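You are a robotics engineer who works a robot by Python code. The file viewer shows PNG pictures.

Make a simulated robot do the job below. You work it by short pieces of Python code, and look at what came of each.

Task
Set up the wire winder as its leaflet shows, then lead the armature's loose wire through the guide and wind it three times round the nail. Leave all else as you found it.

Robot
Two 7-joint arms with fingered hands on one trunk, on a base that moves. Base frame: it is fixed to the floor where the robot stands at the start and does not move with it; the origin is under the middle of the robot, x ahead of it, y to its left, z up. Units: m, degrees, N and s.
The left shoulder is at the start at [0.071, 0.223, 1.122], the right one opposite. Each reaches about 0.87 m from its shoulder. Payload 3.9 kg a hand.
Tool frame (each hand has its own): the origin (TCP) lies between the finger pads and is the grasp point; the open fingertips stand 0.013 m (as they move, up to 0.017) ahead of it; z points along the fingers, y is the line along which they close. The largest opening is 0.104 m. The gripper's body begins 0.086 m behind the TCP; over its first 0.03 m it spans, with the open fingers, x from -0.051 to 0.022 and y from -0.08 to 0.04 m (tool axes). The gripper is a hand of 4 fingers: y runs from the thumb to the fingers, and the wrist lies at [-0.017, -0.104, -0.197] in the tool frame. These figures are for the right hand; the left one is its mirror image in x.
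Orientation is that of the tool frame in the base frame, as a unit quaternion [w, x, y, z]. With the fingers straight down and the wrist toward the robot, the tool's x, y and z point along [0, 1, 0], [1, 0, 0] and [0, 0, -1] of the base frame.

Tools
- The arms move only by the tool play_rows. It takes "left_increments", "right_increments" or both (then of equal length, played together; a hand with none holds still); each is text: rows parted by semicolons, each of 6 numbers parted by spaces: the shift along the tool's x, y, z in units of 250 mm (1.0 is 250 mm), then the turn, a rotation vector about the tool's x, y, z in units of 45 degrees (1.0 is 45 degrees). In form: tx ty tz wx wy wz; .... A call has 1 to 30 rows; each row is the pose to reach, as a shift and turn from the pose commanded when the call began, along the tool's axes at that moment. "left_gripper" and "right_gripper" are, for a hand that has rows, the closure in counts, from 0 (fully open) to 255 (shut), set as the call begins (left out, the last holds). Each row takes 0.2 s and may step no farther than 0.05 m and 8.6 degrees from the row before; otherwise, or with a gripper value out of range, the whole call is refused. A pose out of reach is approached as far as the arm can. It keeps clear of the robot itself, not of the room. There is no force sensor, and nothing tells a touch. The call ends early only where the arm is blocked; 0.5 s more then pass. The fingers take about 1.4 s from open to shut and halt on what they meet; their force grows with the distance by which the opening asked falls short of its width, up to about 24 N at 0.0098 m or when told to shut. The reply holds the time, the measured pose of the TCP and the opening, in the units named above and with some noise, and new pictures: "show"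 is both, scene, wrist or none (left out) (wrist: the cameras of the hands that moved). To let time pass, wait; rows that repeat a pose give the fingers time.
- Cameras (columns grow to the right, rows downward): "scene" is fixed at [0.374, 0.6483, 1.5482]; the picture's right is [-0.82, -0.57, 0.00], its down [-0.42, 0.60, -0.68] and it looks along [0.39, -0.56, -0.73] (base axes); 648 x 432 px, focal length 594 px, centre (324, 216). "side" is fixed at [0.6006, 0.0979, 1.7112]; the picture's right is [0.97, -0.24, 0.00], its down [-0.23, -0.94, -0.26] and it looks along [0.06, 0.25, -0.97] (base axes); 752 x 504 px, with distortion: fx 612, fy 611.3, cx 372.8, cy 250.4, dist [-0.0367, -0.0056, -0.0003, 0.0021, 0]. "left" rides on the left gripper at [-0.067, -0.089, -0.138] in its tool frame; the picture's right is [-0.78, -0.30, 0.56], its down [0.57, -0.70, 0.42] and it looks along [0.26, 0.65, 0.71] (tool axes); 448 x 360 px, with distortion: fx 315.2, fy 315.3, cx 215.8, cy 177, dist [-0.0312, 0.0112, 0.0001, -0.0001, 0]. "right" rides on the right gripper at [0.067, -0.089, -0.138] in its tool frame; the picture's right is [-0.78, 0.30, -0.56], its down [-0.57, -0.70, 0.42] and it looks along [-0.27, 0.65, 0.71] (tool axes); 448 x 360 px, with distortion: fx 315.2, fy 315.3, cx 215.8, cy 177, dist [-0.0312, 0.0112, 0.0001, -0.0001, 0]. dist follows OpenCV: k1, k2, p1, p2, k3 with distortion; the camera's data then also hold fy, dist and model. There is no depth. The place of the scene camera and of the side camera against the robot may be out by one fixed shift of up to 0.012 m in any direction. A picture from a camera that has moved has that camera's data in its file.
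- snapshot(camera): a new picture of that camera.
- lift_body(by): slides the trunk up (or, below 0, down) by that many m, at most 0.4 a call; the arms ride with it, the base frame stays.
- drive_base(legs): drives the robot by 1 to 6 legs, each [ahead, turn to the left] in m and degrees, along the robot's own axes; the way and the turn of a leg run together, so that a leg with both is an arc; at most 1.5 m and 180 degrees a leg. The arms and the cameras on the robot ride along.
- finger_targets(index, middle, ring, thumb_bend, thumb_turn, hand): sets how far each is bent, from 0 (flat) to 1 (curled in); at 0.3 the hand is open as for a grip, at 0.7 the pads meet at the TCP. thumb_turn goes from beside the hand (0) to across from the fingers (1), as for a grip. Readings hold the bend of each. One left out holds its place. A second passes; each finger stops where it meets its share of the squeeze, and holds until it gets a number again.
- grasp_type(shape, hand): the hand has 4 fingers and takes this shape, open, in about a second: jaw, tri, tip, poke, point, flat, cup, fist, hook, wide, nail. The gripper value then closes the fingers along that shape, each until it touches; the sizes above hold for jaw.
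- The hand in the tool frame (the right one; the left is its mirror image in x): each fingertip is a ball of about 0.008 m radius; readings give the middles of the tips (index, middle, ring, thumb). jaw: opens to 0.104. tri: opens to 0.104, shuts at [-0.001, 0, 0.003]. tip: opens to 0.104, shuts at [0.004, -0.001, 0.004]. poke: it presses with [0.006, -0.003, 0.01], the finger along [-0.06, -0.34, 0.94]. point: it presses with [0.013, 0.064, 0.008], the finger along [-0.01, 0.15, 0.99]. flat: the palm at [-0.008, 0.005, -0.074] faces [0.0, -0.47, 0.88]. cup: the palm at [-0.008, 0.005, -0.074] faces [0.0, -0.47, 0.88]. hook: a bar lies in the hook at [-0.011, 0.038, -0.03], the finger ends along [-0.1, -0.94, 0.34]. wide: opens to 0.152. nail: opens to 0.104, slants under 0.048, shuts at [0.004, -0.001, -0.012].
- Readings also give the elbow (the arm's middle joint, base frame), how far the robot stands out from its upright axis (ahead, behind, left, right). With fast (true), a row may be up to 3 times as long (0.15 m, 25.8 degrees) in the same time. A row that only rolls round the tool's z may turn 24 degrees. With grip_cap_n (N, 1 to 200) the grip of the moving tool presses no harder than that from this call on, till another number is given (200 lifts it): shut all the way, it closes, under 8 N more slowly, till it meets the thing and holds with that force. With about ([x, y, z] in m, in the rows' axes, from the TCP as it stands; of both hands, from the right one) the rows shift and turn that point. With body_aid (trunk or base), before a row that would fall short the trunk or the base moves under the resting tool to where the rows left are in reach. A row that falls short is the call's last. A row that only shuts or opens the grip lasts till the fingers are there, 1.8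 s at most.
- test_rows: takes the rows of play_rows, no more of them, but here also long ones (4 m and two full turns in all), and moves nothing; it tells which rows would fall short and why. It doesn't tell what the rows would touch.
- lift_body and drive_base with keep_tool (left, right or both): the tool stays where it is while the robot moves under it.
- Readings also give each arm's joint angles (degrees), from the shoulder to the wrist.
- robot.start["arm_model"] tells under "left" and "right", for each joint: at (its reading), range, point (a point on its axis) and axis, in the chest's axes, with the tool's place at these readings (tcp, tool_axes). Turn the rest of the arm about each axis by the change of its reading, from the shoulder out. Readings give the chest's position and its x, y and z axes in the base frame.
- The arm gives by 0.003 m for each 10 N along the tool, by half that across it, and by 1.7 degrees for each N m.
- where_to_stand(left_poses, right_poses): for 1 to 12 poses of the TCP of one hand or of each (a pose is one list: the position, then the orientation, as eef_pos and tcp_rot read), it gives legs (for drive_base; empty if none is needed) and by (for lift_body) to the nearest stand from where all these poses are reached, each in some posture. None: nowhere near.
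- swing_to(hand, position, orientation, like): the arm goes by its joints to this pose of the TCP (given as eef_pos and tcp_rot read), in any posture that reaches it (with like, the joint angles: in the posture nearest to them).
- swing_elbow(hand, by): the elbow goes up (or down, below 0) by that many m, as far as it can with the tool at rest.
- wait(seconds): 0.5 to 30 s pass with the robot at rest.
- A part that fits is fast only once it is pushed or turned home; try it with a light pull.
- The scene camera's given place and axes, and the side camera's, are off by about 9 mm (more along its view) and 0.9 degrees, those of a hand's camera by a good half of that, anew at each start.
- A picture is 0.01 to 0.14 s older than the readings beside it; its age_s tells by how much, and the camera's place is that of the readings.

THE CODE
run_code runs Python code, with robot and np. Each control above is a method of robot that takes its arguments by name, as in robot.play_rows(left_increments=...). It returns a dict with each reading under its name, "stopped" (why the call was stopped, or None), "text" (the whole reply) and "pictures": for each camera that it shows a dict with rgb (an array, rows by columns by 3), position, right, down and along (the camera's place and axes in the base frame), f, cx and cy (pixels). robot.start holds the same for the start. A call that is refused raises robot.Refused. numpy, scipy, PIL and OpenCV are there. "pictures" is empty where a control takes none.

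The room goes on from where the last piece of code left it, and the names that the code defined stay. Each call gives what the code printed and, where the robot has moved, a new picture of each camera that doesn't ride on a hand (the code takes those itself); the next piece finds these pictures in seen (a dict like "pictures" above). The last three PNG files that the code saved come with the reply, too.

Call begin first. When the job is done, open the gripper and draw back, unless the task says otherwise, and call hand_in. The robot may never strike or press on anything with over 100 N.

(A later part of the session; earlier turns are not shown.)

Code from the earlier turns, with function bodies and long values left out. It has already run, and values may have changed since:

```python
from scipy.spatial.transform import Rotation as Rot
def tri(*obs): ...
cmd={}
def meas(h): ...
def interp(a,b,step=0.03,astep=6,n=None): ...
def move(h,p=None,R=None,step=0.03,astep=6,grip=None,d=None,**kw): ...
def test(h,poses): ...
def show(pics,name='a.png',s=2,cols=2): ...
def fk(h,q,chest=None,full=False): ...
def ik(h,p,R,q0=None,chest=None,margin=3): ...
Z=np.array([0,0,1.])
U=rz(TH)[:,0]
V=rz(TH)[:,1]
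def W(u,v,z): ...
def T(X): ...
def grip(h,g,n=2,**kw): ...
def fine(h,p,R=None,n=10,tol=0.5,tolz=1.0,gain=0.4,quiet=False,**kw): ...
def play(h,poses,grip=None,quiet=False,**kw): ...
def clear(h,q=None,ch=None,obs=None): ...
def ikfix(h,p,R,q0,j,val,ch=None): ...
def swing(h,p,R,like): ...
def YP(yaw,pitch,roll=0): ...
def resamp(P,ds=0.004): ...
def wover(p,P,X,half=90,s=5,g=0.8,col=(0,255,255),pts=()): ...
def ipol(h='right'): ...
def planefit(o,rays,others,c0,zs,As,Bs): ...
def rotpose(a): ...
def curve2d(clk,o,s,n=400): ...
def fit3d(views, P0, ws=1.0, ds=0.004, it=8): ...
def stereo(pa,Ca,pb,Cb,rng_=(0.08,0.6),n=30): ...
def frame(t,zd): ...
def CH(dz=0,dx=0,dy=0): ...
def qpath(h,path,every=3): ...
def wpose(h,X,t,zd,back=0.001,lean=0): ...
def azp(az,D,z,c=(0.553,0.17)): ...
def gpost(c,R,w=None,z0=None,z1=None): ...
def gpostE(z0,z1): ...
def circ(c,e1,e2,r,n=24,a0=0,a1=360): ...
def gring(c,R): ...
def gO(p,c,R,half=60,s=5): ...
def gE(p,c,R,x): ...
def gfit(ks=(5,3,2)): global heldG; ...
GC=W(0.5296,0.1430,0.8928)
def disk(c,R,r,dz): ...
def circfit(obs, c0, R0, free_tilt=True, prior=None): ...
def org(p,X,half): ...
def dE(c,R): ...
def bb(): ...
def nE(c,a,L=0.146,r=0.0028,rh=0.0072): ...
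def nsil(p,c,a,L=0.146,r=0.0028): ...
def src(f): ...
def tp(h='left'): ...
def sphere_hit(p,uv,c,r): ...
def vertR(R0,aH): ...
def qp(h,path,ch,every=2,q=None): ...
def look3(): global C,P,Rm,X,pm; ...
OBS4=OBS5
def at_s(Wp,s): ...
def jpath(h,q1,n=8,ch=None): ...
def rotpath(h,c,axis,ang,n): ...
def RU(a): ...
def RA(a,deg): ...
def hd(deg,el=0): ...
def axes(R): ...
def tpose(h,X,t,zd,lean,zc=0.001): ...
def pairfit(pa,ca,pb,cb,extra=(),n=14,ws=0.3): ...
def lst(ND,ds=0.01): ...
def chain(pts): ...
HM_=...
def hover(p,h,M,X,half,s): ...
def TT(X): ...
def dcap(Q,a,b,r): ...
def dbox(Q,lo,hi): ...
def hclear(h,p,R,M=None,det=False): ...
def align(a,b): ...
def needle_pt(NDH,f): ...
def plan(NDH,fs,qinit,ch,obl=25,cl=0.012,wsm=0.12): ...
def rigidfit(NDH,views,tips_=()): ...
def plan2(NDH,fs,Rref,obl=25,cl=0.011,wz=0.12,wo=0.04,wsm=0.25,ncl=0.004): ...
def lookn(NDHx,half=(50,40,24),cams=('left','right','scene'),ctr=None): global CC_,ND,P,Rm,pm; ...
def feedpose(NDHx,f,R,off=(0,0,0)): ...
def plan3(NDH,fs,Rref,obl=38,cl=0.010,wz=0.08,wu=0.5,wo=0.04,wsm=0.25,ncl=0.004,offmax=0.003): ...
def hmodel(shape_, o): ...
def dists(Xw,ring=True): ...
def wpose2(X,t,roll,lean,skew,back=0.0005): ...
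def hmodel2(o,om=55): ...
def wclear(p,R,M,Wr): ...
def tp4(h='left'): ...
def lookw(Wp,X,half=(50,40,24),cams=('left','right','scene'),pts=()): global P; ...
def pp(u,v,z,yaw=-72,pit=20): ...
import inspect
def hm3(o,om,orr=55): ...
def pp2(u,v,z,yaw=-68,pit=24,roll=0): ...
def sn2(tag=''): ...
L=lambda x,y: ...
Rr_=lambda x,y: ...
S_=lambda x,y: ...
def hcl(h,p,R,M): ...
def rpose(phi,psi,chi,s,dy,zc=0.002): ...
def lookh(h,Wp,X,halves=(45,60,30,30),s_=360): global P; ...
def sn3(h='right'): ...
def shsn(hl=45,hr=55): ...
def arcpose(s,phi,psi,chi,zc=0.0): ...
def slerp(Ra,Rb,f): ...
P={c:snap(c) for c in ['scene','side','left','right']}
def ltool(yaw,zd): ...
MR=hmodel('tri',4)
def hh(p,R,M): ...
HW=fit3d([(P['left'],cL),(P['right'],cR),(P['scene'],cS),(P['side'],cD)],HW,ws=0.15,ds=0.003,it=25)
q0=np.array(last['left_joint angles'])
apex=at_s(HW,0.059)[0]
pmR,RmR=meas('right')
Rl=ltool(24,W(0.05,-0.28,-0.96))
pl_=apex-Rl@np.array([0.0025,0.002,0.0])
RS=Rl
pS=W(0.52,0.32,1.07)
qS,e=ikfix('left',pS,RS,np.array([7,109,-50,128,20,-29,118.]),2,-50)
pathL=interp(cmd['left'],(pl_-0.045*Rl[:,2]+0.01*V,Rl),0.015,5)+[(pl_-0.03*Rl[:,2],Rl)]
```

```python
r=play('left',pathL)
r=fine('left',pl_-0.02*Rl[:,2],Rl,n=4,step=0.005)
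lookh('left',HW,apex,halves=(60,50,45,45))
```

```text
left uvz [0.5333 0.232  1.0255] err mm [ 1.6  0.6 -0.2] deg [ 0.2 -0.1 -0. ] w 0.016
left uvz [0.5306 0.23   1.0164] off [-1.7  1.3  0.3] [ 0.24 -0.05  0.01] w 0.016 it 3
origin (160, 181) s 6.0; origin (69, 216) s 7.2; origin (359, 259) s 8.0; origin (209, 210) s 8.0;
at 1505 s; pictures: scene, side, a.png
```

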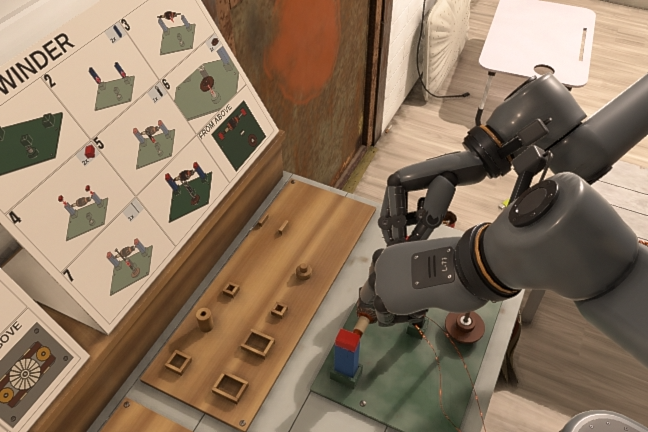

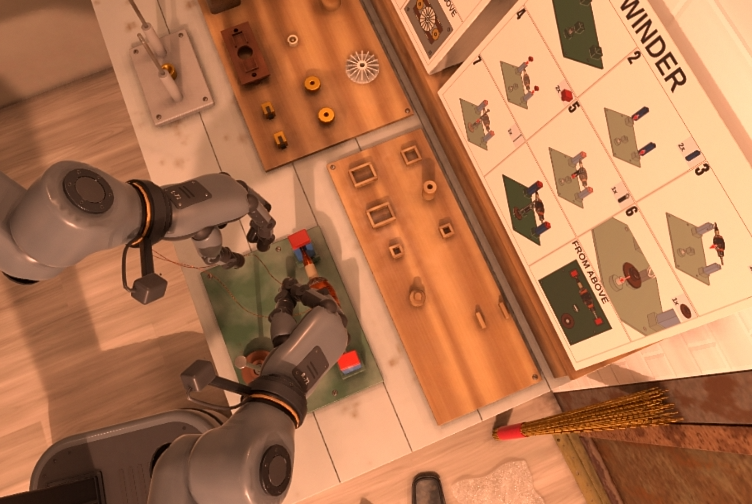

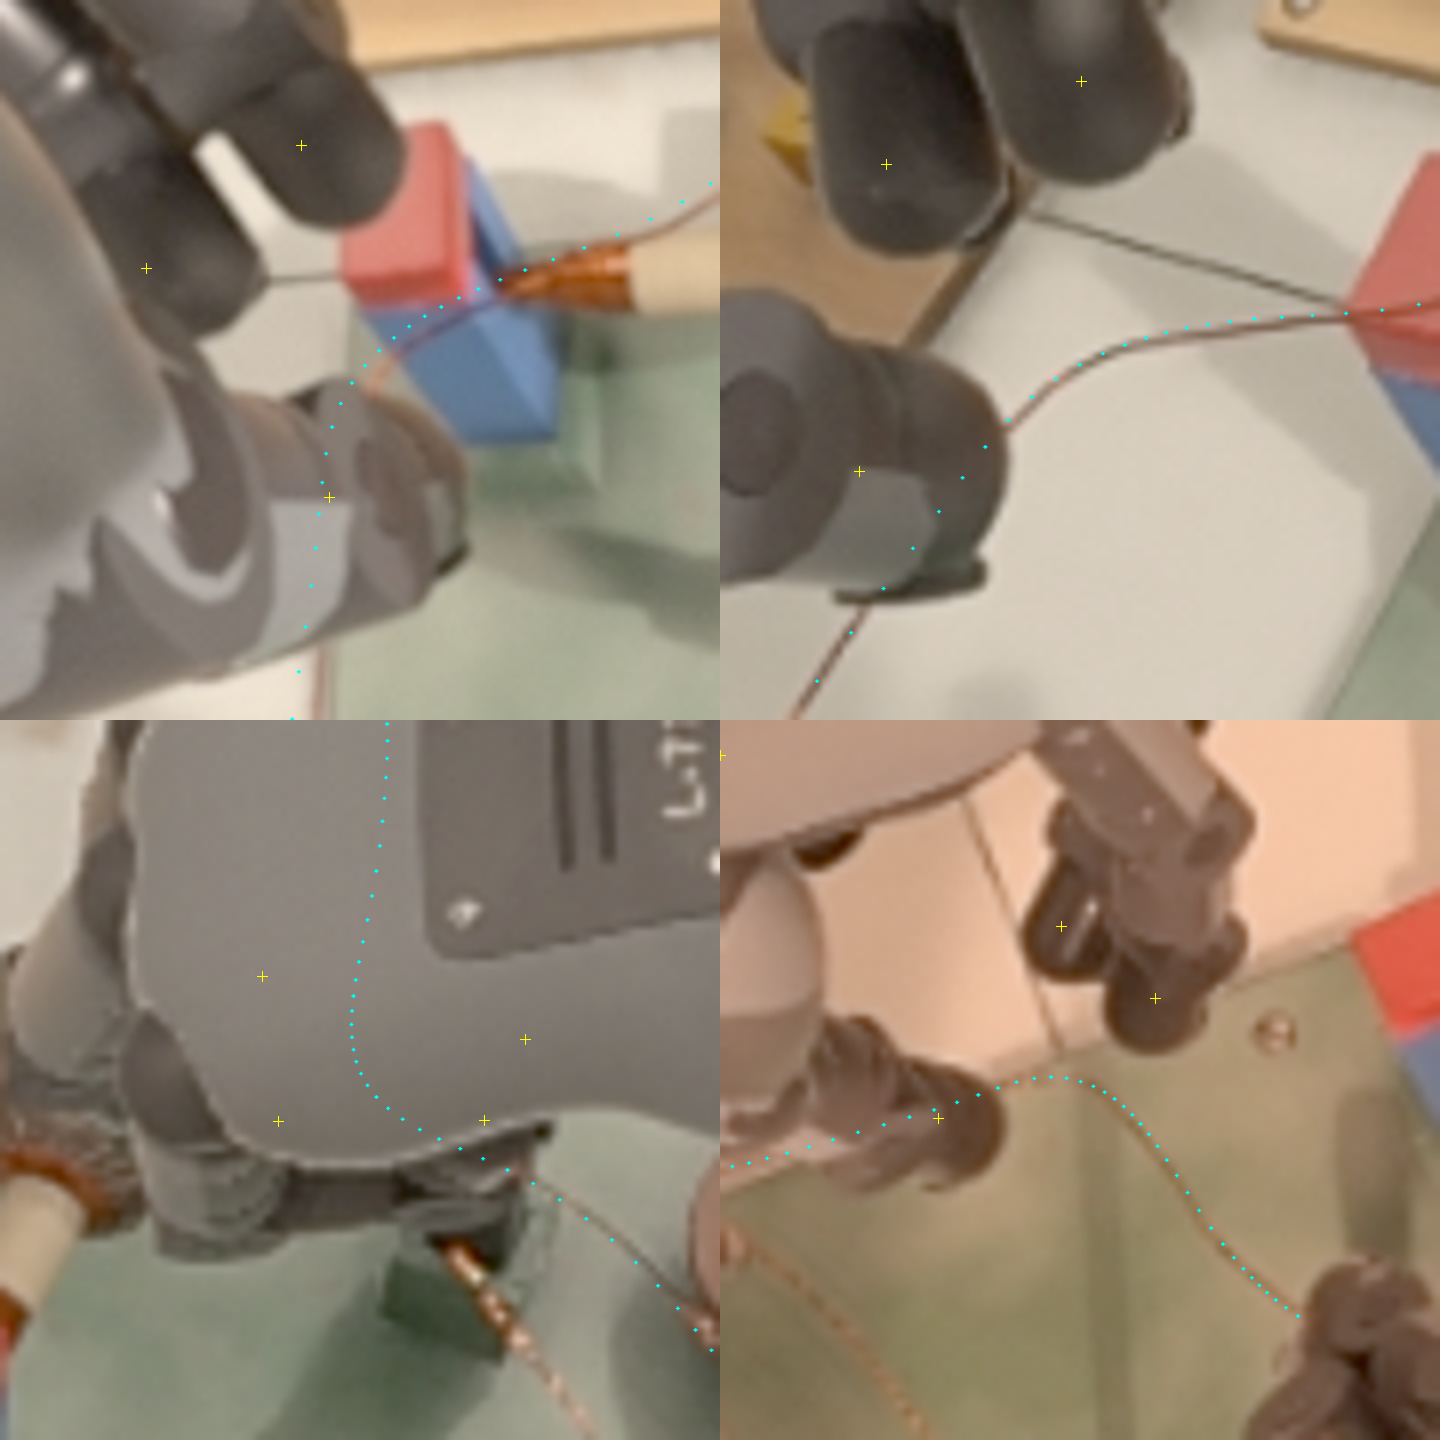

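```python
r=fine('left',pl_-0.0008*Rl[:,0]-0.0005*Rl[:,1]+0.0005*Rl[:,2],Rl,n=7,step=0.005)
lookh('left',HW,apex,halves=(50,45,45,30))
```

```text
left uvz [0.5329 0.2219 0.9977] off [-0.2 -0.2  1. ] [ 0.17 -0.14  0.02] w 0.016 it 3
origin (150, 184) s 7.2; origin (73, 221) s 8.0; origin (359, 259) s 8.0; origin (224, 225) s 12.0;
at 1508 s; pictures: scene, side, a.png
```

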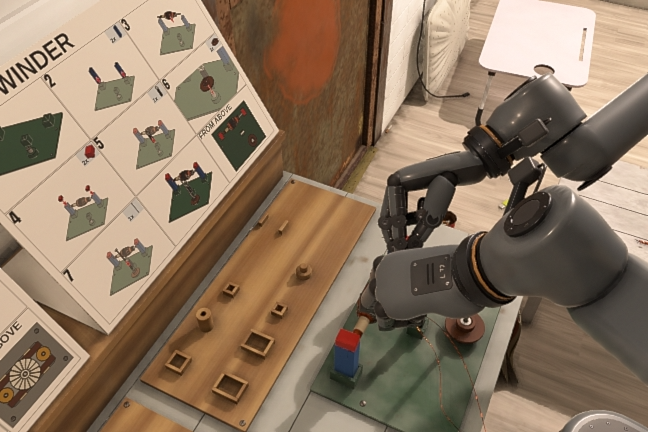

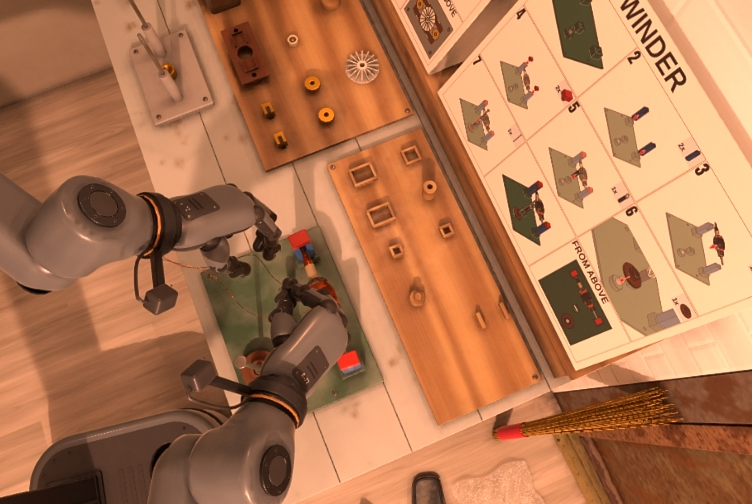

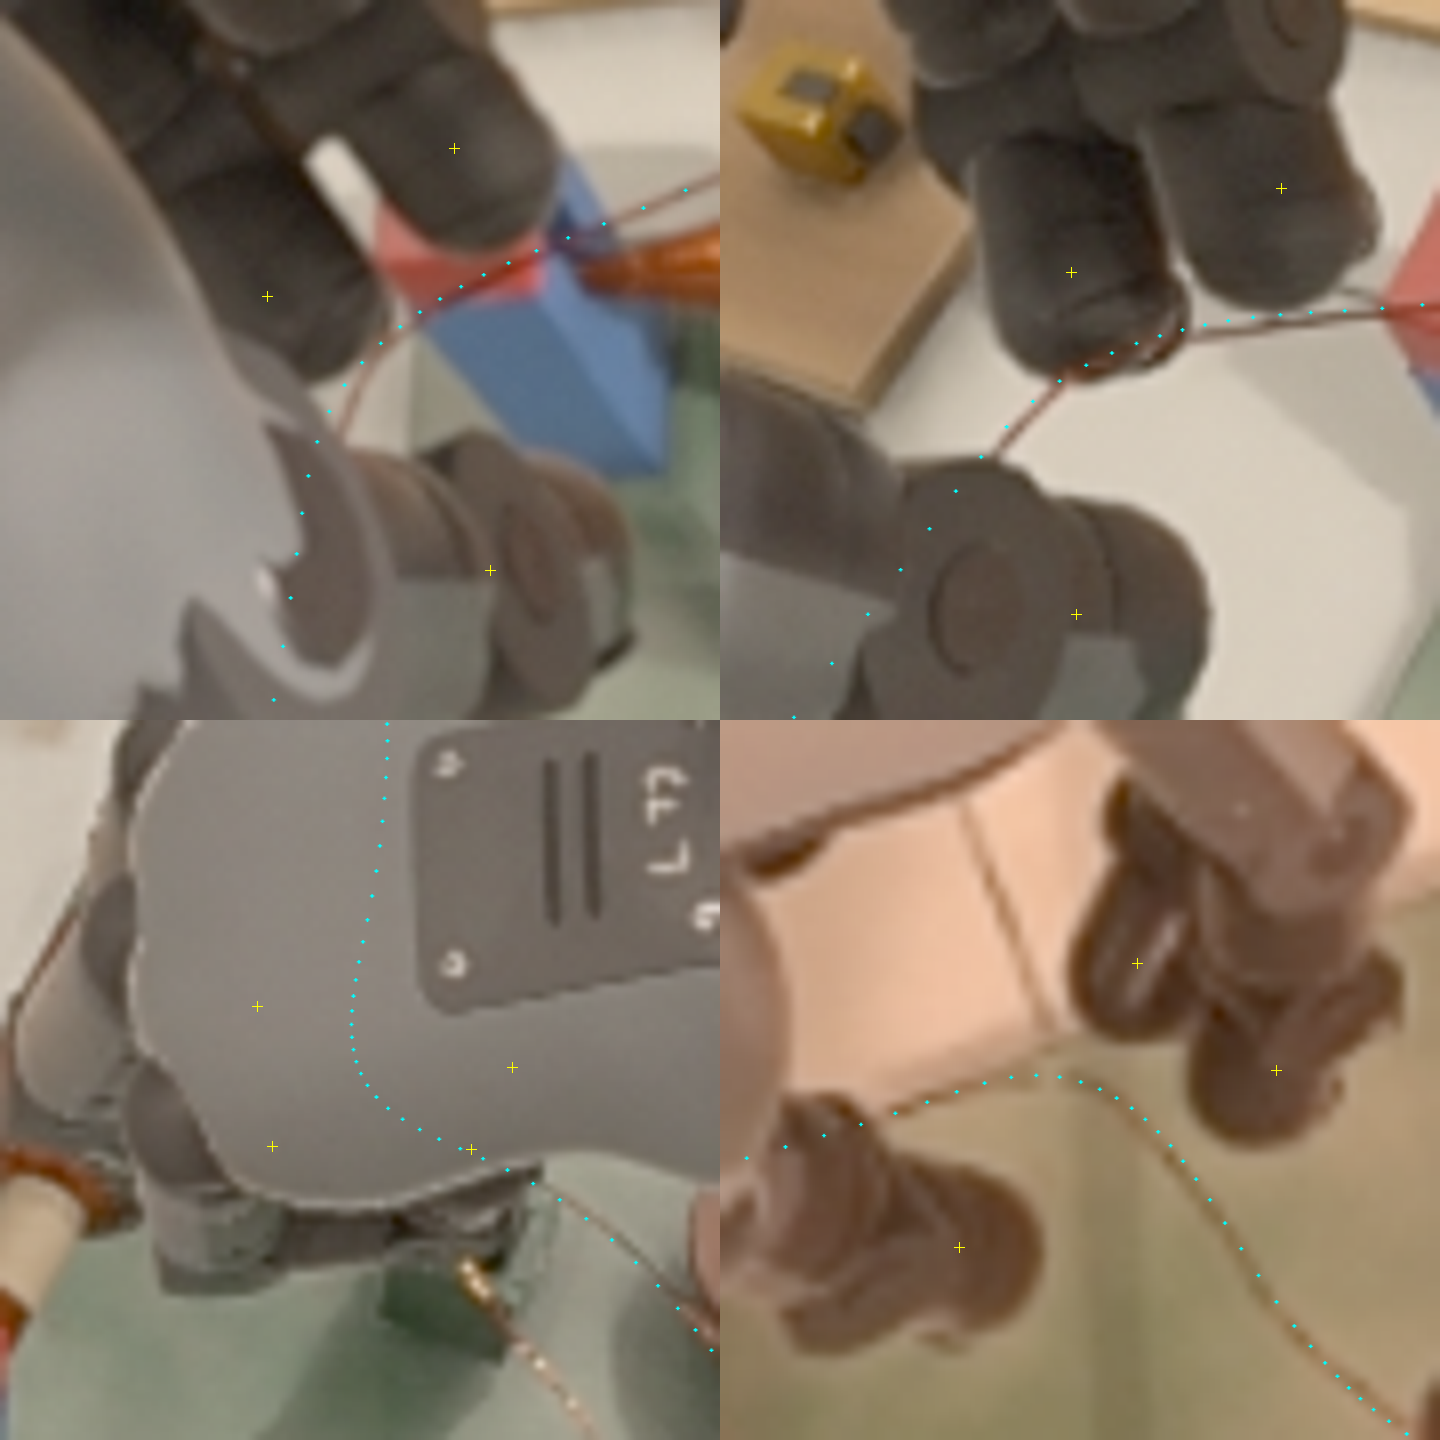

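```python
SN=[]
r=move('left',d=0.0018*Rl[:,2]+0.001*Rl[:,1]+0.0005*Rl[:,0]); sn3('left')
grip('left',255,5,grip_cap_n=6); print(tp('left')); sn3('left')
grip('left',255,3,grip_cap_n=6); print(tp('left')); sn3('left')
shsn(70,70)
```

```text
left uvz [0.5333 0.2224 0.9948] err mm [0.5 0.1 0.2] deg [ 0.1 -0.4  0.1] w 0.016
[[-6.9, 5.8, 5.5], [10.8, 0.4, 4.4], [0.6, -3.2, 4.0]]
[[-6.9, 5.8, 5.5], [10.8, 0.4, 4.4], [0.6, -3.2, 4.0]]
origin (139, 166) s 3.142857142857143; origin (139, 166) s 3.142857142857143; origin (139, 166) s 3.142857142857143; origin (53, 200) s 3.142857142857143; origin (53, 200) s 3.142857142857143; origin (53, 200) s 3.142857142857143;
at 1512 s; pictures: scene, side, a.png
```

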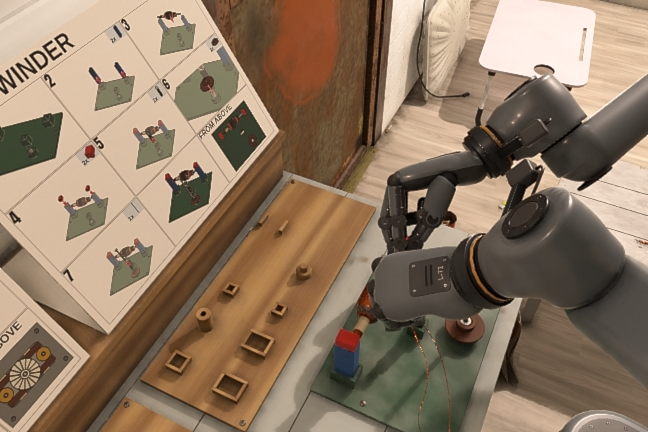

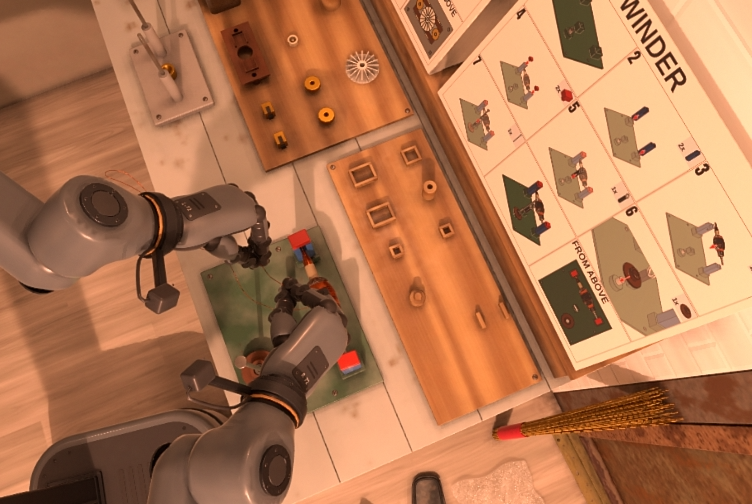

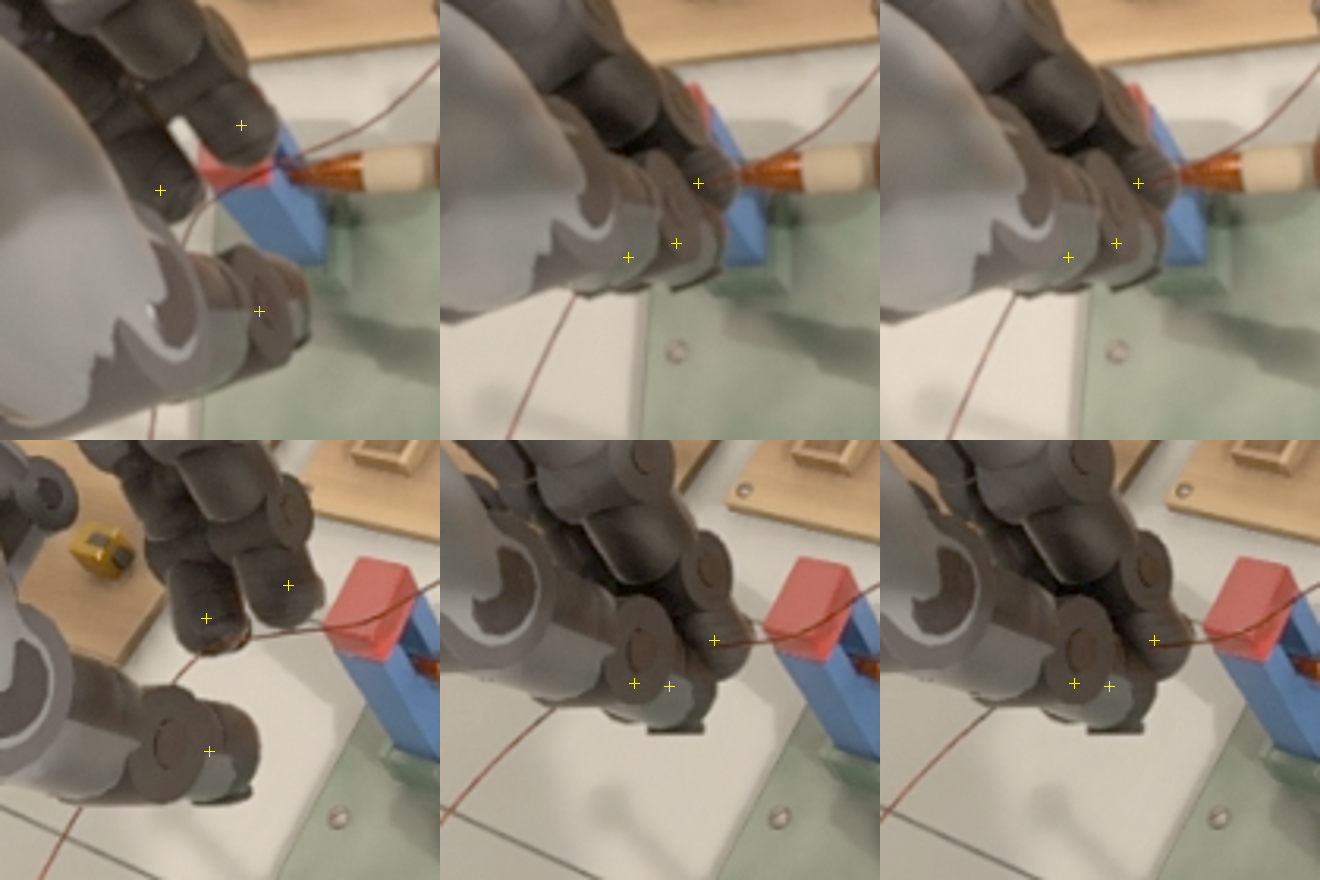

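```python
SN=[]
grip('right',235,2); sn3('right')
grip('right',195,3); sn3('right')
show([wover(s[1],None,s[4],half=90,s=3.6,g=0.6) for s in SN]+[wover(s[2],None,s[4],half=90,s=3.6,g=0.6) for s in SN],'a.png',1,2)
```

```text
origin (216, 81) s 3.6; origin (216, 82) s 3.6; origin (131, 153) s 3.6; origin (131, 153) s 3.6;
at 1514 s; pictures: scene, side, a.png
```

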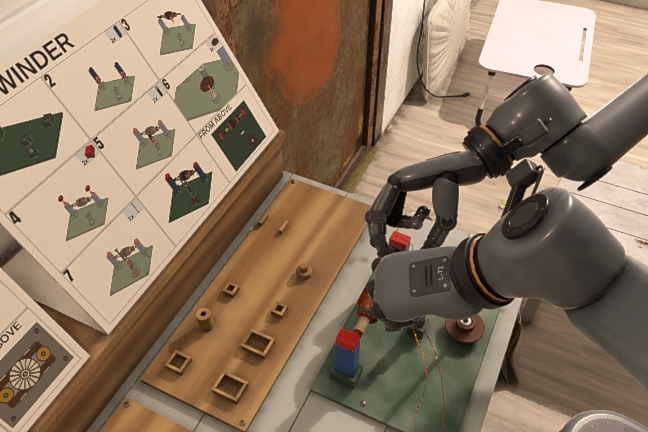

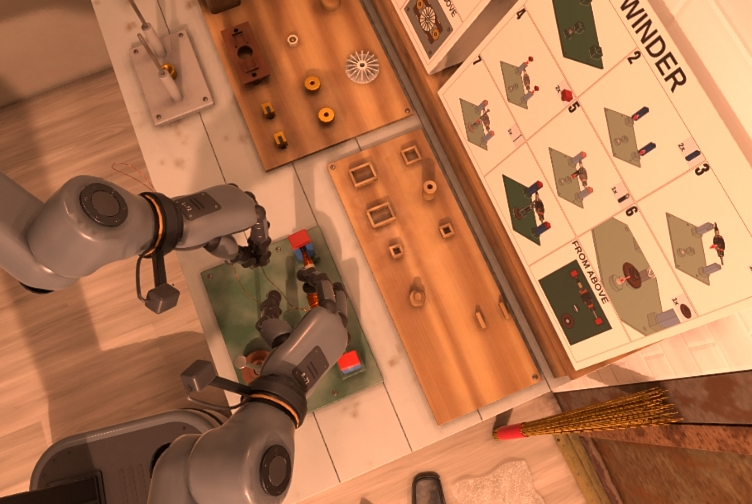

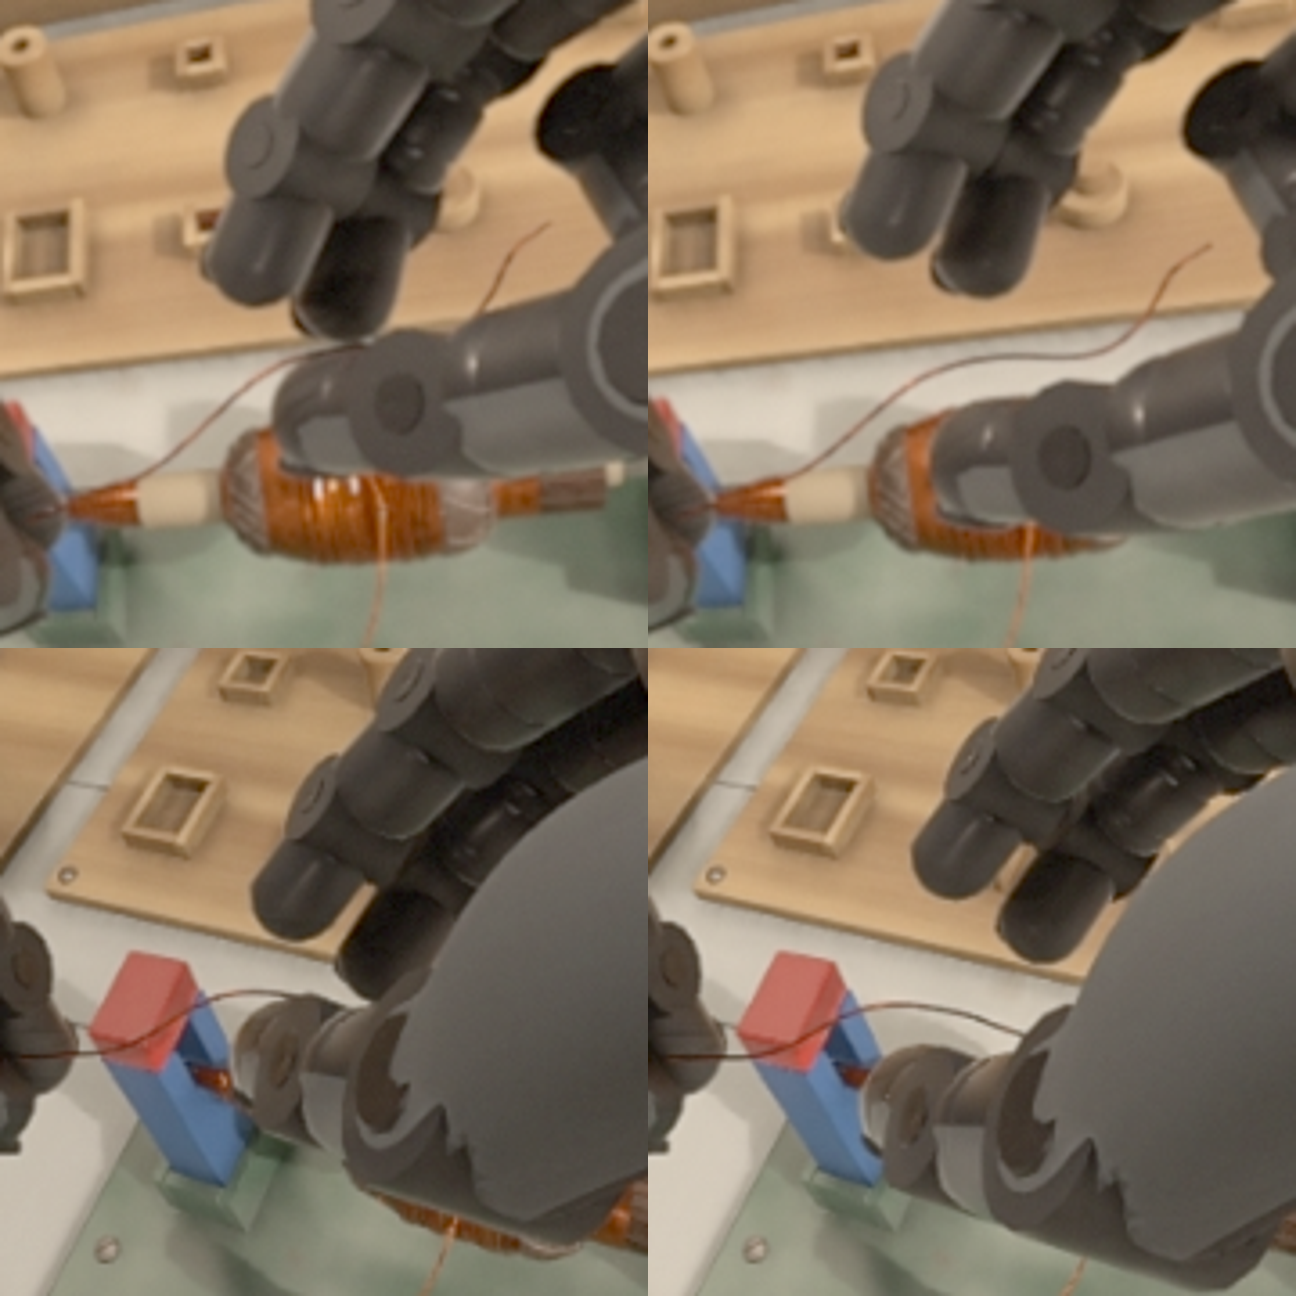

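```python
p0,R0=cmd['right']
r=move('right',p0-0.05*R0[:,2]+0.01*Z,step=0.008)
Ro=YP(55,48); tgt=W(0.52,0.055,1.04)
pathR=interp(cmd['right'],(tgt,Ro),0.02,6); print([round(hclear('right',p,R,hmodel('tri',20))*1000) for p,R in pathR]); qpath('right',pathR,3)
r=play('right',pathR)
XH=W(0.555,0.175,1.0)
lookh('left',None,XH,halves=(110,90,60,60))
```

```text
right uvz [0.5626 0.1311 1.049 ] err mm [-0.6  3.1  0.5] deg [-0.  0. -0.] w 0.0255
[80, 76, 72, 69, 68, 67, 66, 67, 68, 70, 73, 76]
0 [ 43.  22. -71.  89.  18. -27.  91.] 0.0 0.153
3 [ 37.  24. -69.  91.   2. -19.  84.] 0.0 0.156
6 [ 30.  26. -65.  91. -11. -10.  75.] 0.0 0.159
9 [ 23.  26. -60.  90. -21.   2.  64.] 0.0 0.159
11 [ 19.  26. -56.  89. -26.  11.  55.] 0.0 0.164
right uvz [0.5205 0.0565 1.0407] err mm [0.5 1.5 0.7] deg [ 0.1 -0.2 -0.2] w 0.0255
origin (182, 77) s 3.272727272727273; origin (39, 119) s 4.0; origin (343, 202) s 6.0; origin (224, 226) s 6.0;
at 1519 s; pictures: scene, side, a.png
```

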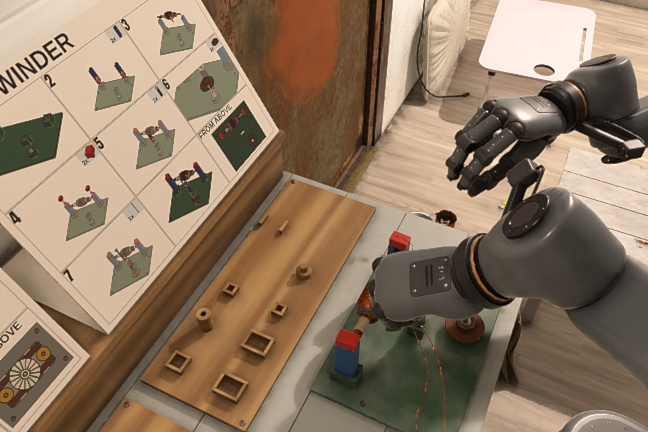

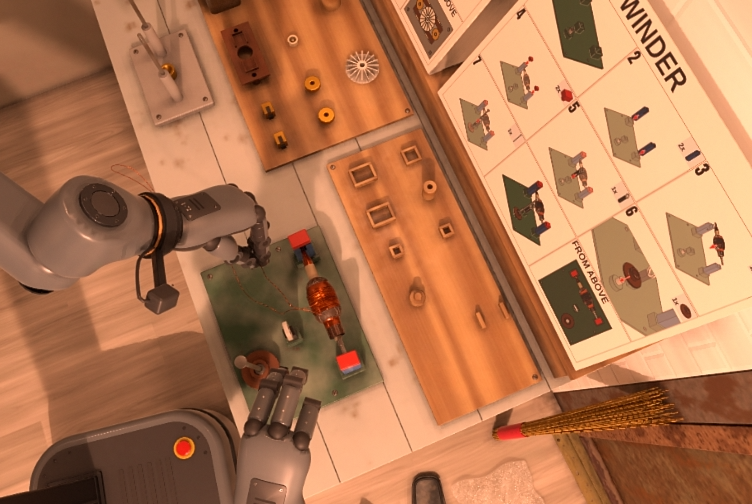

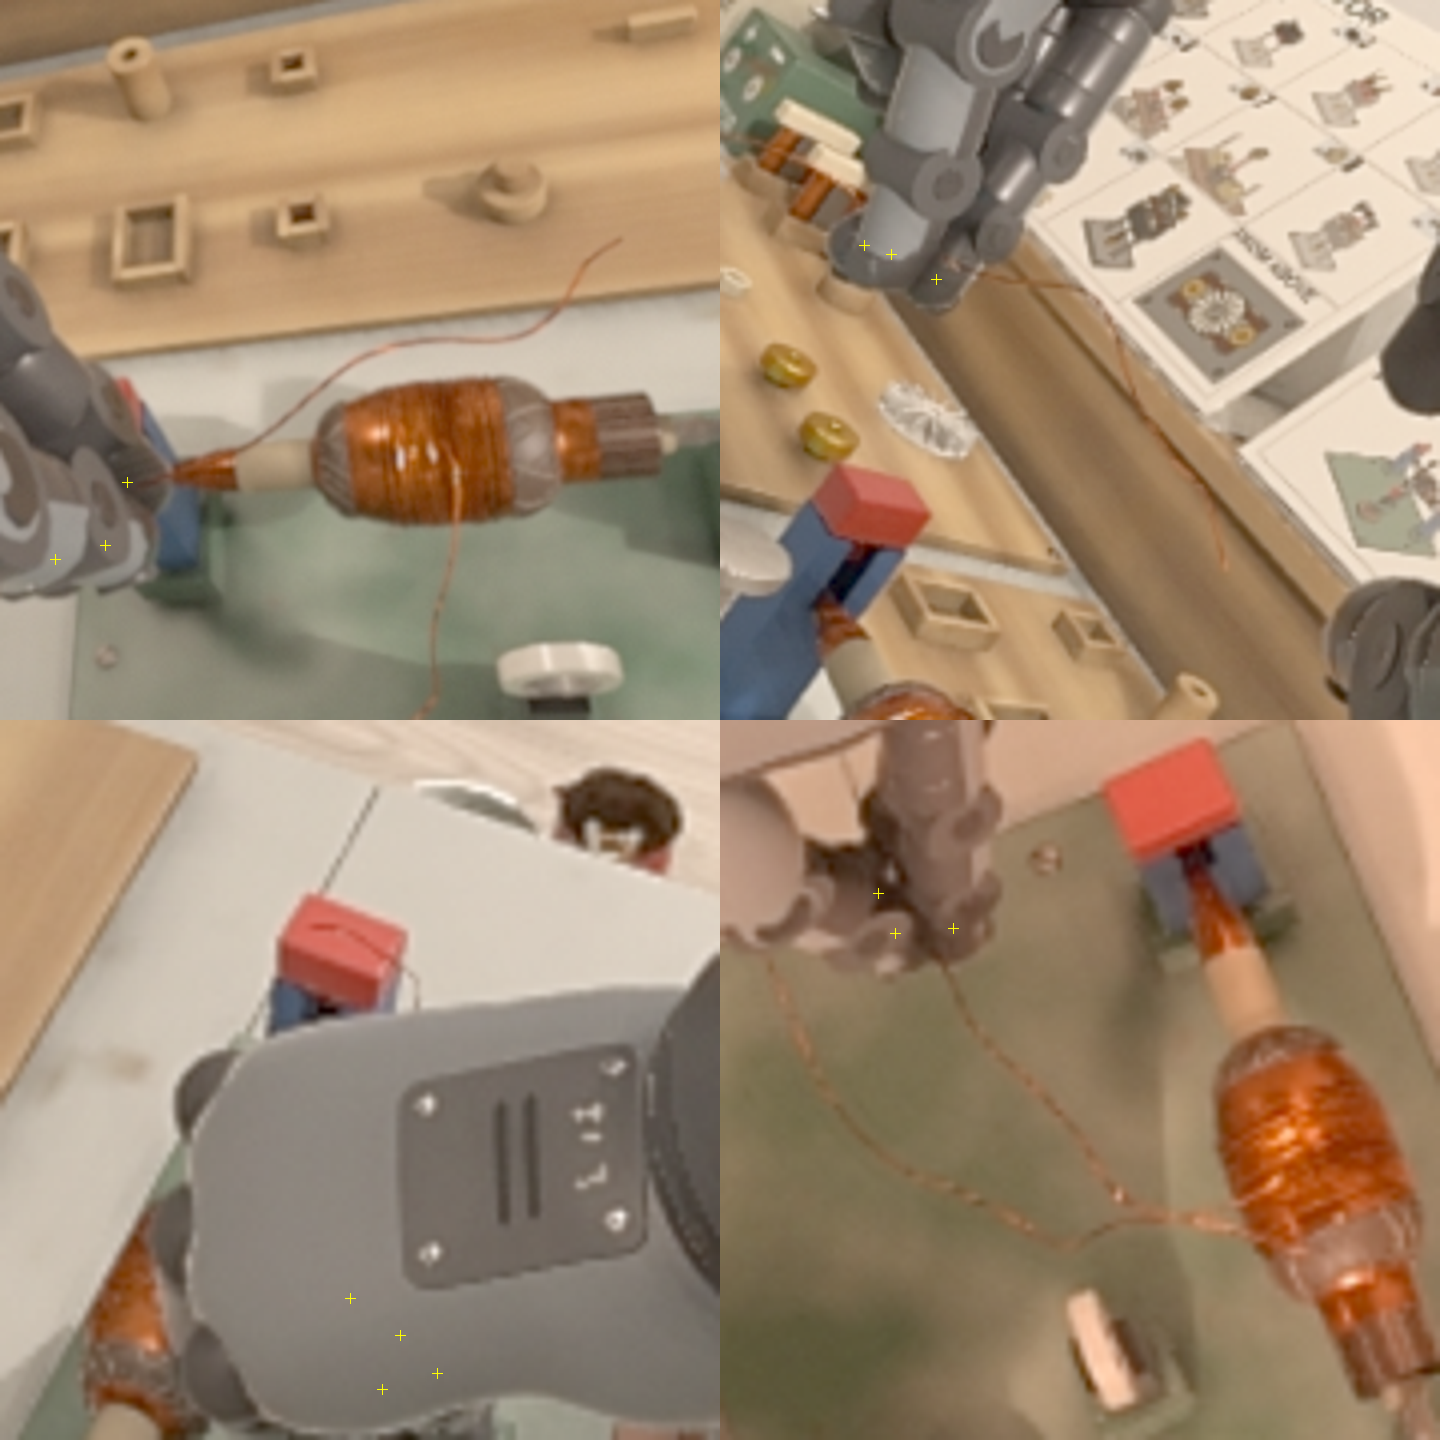

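```python
cL=curve2d([(622,238),(590,262),(560,305),(525,332),(480,340),(430,340),(380,350),(335,375),(290,412),(250,445),(200,465),(145,483)],(182,77),3.2727)
cR=curve2d([(505,570),(500,530),(482,485),(450,445),(422,410),(405,360),(392,325),(365,293),(320,283),(270,275),(230,265)],(39,119),4)
cS=curve2d([(312,210),(340,207),(375,228),(410,252),(418,285)],(343,202),6)
cD=curve2d([(520,510),(460,497),(410,485),(390,465),(365,420),(325,375),(280,335),(245,290),(222,240)],(224,226),6)
tipX,e=tri((P['left'],cL[0]),(P['right'],cR[0]),(P['scene'],cS[0])); print(T(tipX),e)
pm,Rm=meas('left')
P0_=np.array([tipX,W(0.552,0.145,0.995),W(0.55,0.175,1.008),W(0.54,0.2,0.998),pm+Rm@np.array([-0.008,-0.003,0])])
ST=fit3d([(P['left'],cL),(P['right'],cR),(P['scene'],cS),(P['side'],cD)],P0_,ws=0.15,ds=0.003,it=30)
lst(ST,0.007)
show([wover(P[c],ST[::2],XH,half=hh_,s=330/hh_,g=0.6) for c,hh_ in zip(['left','right','scene','side'],(110,90,60,60))],'a.png',1,2)
```

```text
[0.5828 0.1295 0.9843] [1.7, 0.5, 0.4]
rms px 0.33
0.0 [0.5839 0.1305 0.9833] [ 0.58 -0.25 -0.78] [-97.3  12.   39.5] [-0.23  0.48  0.85]
0.007 [0.5799 0.1323 0.9886] [ 0.61 -0.31 -0.73] [-95.6   8.6  33.7] [-0.31  0.49  0.82]
0.014 [0.5754 0.1349 0.9933] [ 0.68 -0.43 -0.59] [-92.8   5.2  28.2] [-0.48  0.5   0.72]
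0.021 [0.5704 0.1383 0.9968] [ 0.76 -0.49 -0.42] [-88.9   1.6  23.6] [-0.61  0.53  0.58]
0.028 [0.5648 0.1417 0.9993] [ 0.81 -0.5  -0.32] [-84.4  -2.3  20. ] [-0.66  0.57  0.49]
0.035 [0.5592 0.1454 1.0014] [ 0.73 -0.61 -0.32] [-79.6  -6.1  16.7] [-0.73  0.45  0.51]
0.042 [0.5548 0.1502 1.0038] [ 0.48 -0.79 -0.39] [-74.3  -8.4  12.8] [-0.77  0.15  0.61]
0.049 [0.5527 0.1562 1.0067] [ 0.2  -0.88 -0.42] [-69.   -8.3   8.3] [-0.74 -0.14  0.66]
0.056 [0.5518 0.1625 1.0097] [ 0.16 -0.9  -0.41] [-64.   -6.7   3.7] [-0.74 -0.18  0.65]
0.063 [0.5503 0.1687 1.0124] [ 0.32 -0.89 -0.32] [-58.6  -6.   -0.8] [-0.82 -0.03  0.57]
0.07 [0.5474 0.1749 1.0139] [ 0.44 -0.9  -0.01] [-52.5  -6.3  -4. ] [-0.96  0.06  0.28]
0.077 [0.5444 0.1809 1.0125] [ 0.4  -0.84  0.36] [-45.6  -6.6  -4.5] [-1.    0.02 -0.09]
0.084 [0.5418 0.1866 1.0092] [ 0.33 -0.79  0.51] [-38.8  -6.5  -3. ] [-0.97 -0.03 -0.25]
0.091 [0.5397 0.1922 1.0056] [ 0.24 -0.86  0.46] [-32.   -6.1  -1.3] [-0.97 -0.14 -0.19]
0.098 [0.5386 0.1985 1.0028] [ 0.09 -0.92  0.38] [-25.3  -4.4  -0.4] [-0.95 -0.3  -0.1 ]
0.105 [0.5383 0.205  1.0003] [ 0.03 -0.93  0.36] [-18.7  -2.    0.2] [-0.93 -0.35 -0.08]
0.112 [0.5381 0.2115 0.9977] [ 0.03 -0.93  0.36] [-12.2   0.4   0.8] [-0.93 -0.35 -0.09]
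0.119 [0.5379 0.2164 0.9958] [ 0.03 -0.93  0.37] [-7.4  2.3  1.3] [-0.93 -0.35 -0.09]
0.11717902236338715
origin (182, 77) s 3.0; origin (39, 119) s 3.6666666666666665; origin (343, 202) s 5.5; origin (224, 226) s 5.5;
at 1519 s; pictures: a.png
```

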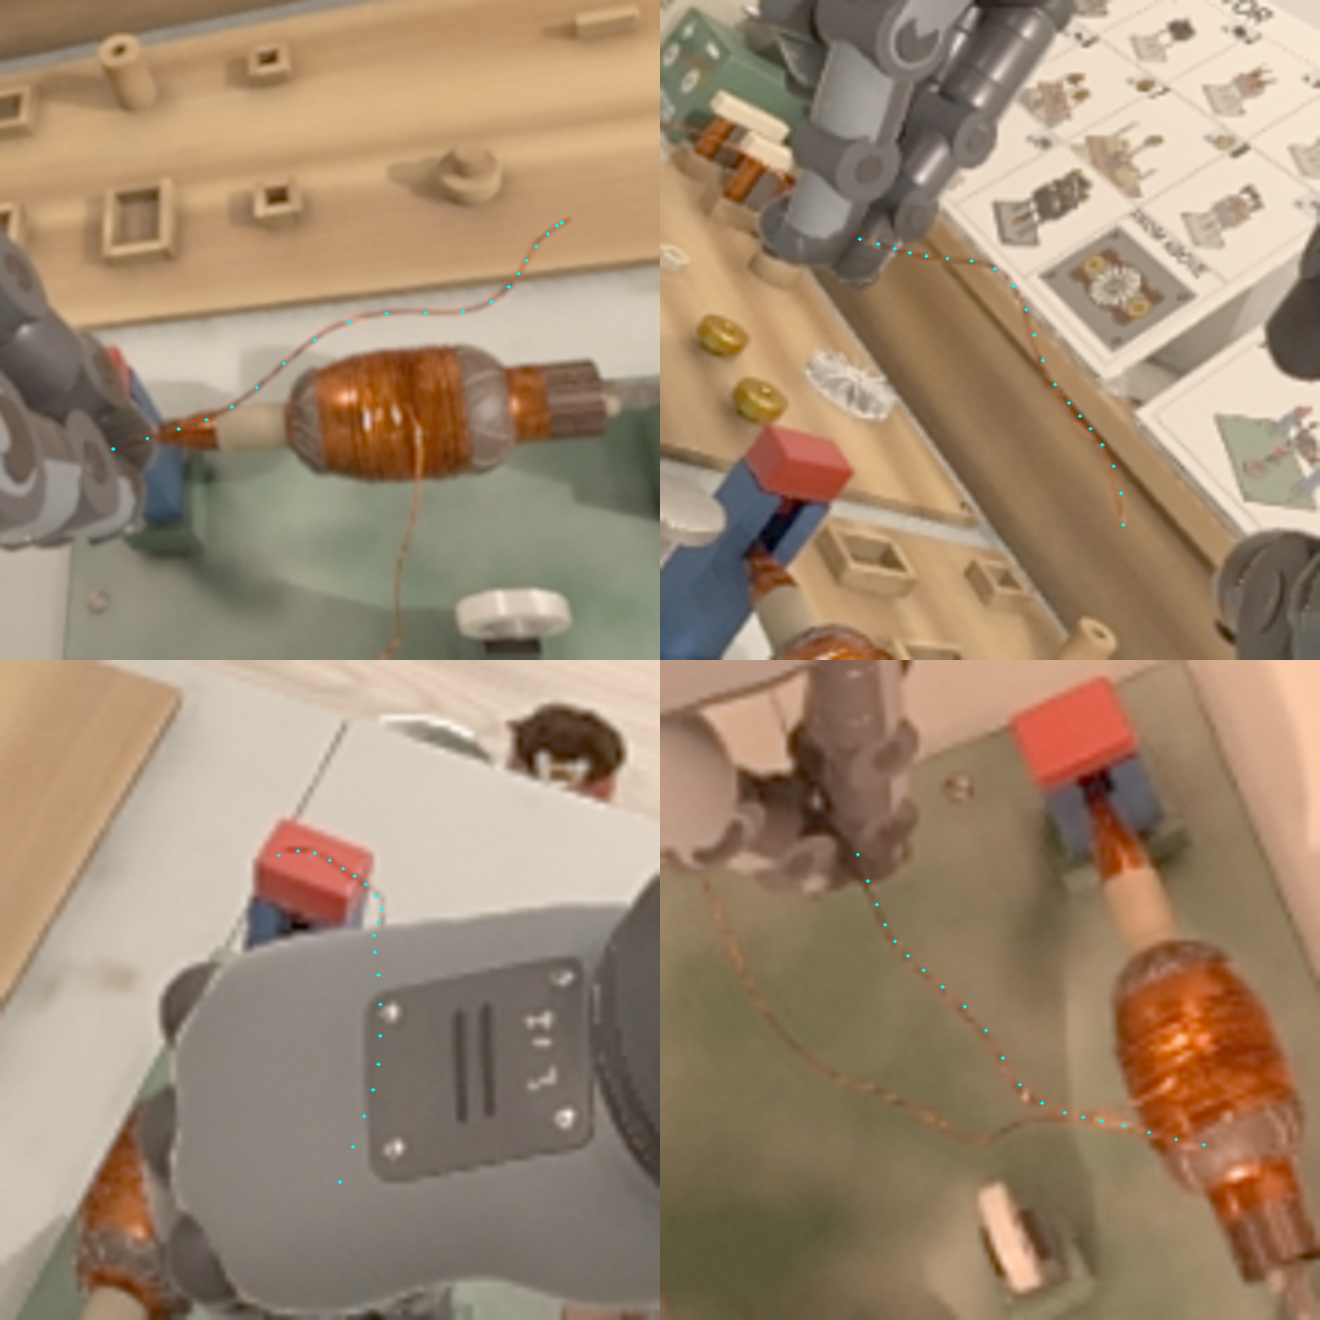

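```python
pm,Rm=meas('left'); STl=(resamp(ST,0.002)-pm)@Rm     # stub in left tool frame, tip first
STl=np.vstack([STl,[[-0.003,0,0]]])
def sarr(S): return np.r_[0,np.cumsum(np.linalg.norm(np.diff(S,axis=0),axis=1))]
def bend(S,s0,ax,deg,w=0.012):
    S=S.copy(); d=sarr(S); idx=np.where(abs(d-s0)<=w/2)[0]
    for i in idx[::-1]: S[:i]=S[i]+(S[:i]-S[i])@RA(ax,deg/len(idx)).T
    return S
from scipy.optimize import minimize
HMs=HM_[::2]
def tcost(w,R0,S,s,Rprev,det=False,Rpref=None):
    R=Rot.from_rotvec(w).as_matrix()@R0; X,t=at_s(S,max(s,0))
    if s<0: X=X-s*t
    p=GC-R@X; d=sarr(S); Wd=p+S@R.T
    ang=np.degrees(np.arccos(np.clip(-(R@t)@U,-1,1)))
    o=dists(p+HMs[:,:3]@R.T); hc=min((v-HMs[:,3]).min() for v in o.values())*1000
    m=abs(d-s)>0.012; ow=dists(Wd[m]); wc=min(v.min() for v in ow.values())*1000
    dr=np.degrees(Rot.from_matrix(R@Rprev.T).magnitude()); dp=np.degrees(Rot.from_matrix(R@Rpref.T).magnitude())
    c=(max(ang-25,0)/10)**2+(max(9-hc,0)/2)**2+(max(5-wc,0)/2)**2+(dr/12)**2*(s>-0.007)+(dp/35)**2
    return (p,R,ang,hc,wc) if det else c
def tplan(S,ss,Rpref,verbose=True):
    R=Rpref; out=[]; tot=0
    for s in ss:
        best=min((minimize(tcost,w0,args=(R,S,s,R,False,Rpref),method='Nelder-Mead',options=dict(xatol=0.005,fatol=0.01,initial_simplex=w0+np.vstack([np.zeros(3),np.eye(3)*0.25]))) for w0 in ([np.zeros(3)] if out else [np.zeros(3),-0.5*Z,0.4*U])),key=lambda r:r.fun)
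        p,R,ang,hc,wc=tcost(best.x,R,S,s,R,True,Rpref); out.append((s,p,R,ang,hc,wc)); tot+=best.fun
        if verbose: print(round(s*1000),T(p),'y',T(R[:,1]).round(2),'z',T(R[:,2]).round(2),'ang',round(ang),'hand',round(hc),'wire',round(wc))
    return out,tot
m0=at_s(STl,0.058)[1]; ss=np.arange(-0.008,0.1,0.015)
import time; t0=time.time()
for m1 in [(-0.35,-0.88,-0.3),(-0.2,-0.7,-0.68),(-0.1,-0.95,-0.2)]:
    m1=np.array(m1)/np.linalg.norm(m1); ax=np.cross(m0,m1); a=np.degrees(np.arccos(m0@m1))
    S2=bend(STl,0.063,ax,a,0.02); o,tot=tplan(S2,ss,YP(-15,10),False)
    print(m1.round(2),round(a),'tipdir',at_s(S2,0.003)[1].round(2),round(tot,1),[(round(x[3]),round(x[4]),round(x[5])) for x in o],round(time.time()-t0))
```

```text
[-0.35 -0.89 -0.3 ] 79 tipdir [-0.66 -0.63  0.42] 36.6 [(34, 30, 5), (34, 19, 4), (21, 11, 5), (27, 9, 7), (35, 9, 7), (53, 8, 4), (37, 8, 5), (28, 9, 8)] 2
[-0.2  -0.7  -0.68] 101 tipdir [-0.75 -0.65 -0.08] 265.0 [(12, 9, 5), (20, 7, 4), (20, -2, 1), (32, -8, -5), (65, 3, 2), (64, 5, 2), (26, 9, 7), (28, 7, 7)] 4
[-0.1  -0.97 -0.2 ] 85 tipdir [-0.35 -0.76  0.55] 34.4 [(35, 19, 5), (42, 11, 4), (33, 8, 5), (30, 9, 6), (27, 9, 7), (52, 8, 3), (44, 7, 4), (29, 9, 8)] 5
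at 1519 s; pictures: none, as the robot has not moved
```

```python
RL2=YP(0,45); pL2=W(0.575,0.225,1.0)
def bendpose(pL,RLh,S,s,m1):
    X,t=at_s(S,s); b=m1-(m1@t)*t; b/=np.linalg.norm(b)
    x=-RLh@t; y=-RLh@b; R=np.stack([x,y,np.cross(x,y)],1); return pL+RLh@X,R
m1=np.array((-0.35,-0.88,-0.3)); m1/=np.linalg.norm(m1)
pb,Rb=bendpose(pL2,RL2,STl,0.060,m1); print(T(pb),[T(Rb[:,i]).round(2) for i in range(3)])
def hh2(pL,RLh,pR,RR,oL=4,oR=4):
    A=hmodel('tri',oL); B=hmodel('tri',oR); CA=pL+A[:,:3]@RLh.T; CB=pR+(B[:,:3]*[-1,1,1])@RR.T
    return round((np.linalg.norm(CA[:,None]-CB[None],axis=2)-A[:,3][:,None]-B[:,3][None]).min()*1000)
print(hh2(pL2,RL2,pb,Rb,4,15))
ex=pb+0.010*Rb[:,0]
for a in (20,40,55):
    Rx=RA(Rb[:,2],a); p2=ex+Rx@(pb-ex); R2=Rx@Rb; q,e=ik('right',p2,R2,np.array([40,16,-71,87,14,-30,95.])); print(a,T(p2),T(R2[:,1]).round(2),hh2(pL2,RL2,p2,R2),q.round(0),round(e,1),hclear('right',p2,R2,HM_,True))
pathL=interp(cmd['left'],(pL2,RL2),0.01,4); qpath('left',pathL,3)
print([hh2(p,R,*meas('right'),4,20) for p,R in pathL])
```

```text
[0.5714 0.164  0.9949] [array([-0.37,  0.78,  0.51]), array([0.92, 0.22, 0.33]), array([ 0.14,  0.59, -0.79])]
26
20 [0.568  0.1637 0.9941] [ 0.99 -0.06  0.14] 32 [ 39.   6. -72.  73.  -8. -38. 104.] 0.0 {'arm': 72, 'post': 83, 'nail': 54, 'plate': 153, 'guide': 81}
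40 [0.5646 0.1644 0.994 ] [ 0.94 -0.33 -0.07] 33 [ 40.   1. -70.  74.  -2. -54. 115.] 0.0 {'arm': 74, 'post': 75, 'nail': 63, 'plate': 151, 'guide': 79}
55 [0.5623 0.1655 0.9944] [ 0.83 -0.51 -0.23] 30 [ 42.  -3. -68.  71.   3. -64. 123.] 0.0 {'arm': 76, 'post': 73, 'nail': 61, 'plate': 150, 'guide': 79}
0 [ 19.  84. -62. 123.   9. -48. 118.] 0.0 0.146
3 [ 15.  81. -62. 120.  -9. -50. 122.] 0.0 0.127
6 [ 12.  78. -63. 116. -26. -52. 126.] 0.0 0.105
9 [ 11.  75. -63. 110. -42. -54. 130.] 0.0 0.083
12 [ 11.  72. -65. 104. -56. -57. 135.] 0.0 0.06
13 [ 12.  70. -65. 101. -61. -58. 136.] 0.0 0.053
[82, 80, 79, 79, 79, 80, 81, 84, 87, 90, 94, 98, 101, 104]
at 1519 s; pictures: none, as the robot has not moved
```

```python
r=play('left',pathL)
pm,Rm=meas('left'); SW=pm+STl@Rm.T
XH=at_s(SW,0.06)[0]
lookh('left',SW[::2],XH,halves=(110,80,60,60))
```

```text
left uvz [0.5755 0.2262 1.0001] err mm [0.5 1.2 0.1] deg [-0.  -0.1  0. ] w 0.0
origin (195, 69) s 3.272727272727273; origin (64, 145) s 4.5; origin (333, 194) s 6.0; origin (241, 229) s 6.0;
at 1523 s; pictures: scene, side, a.png
```

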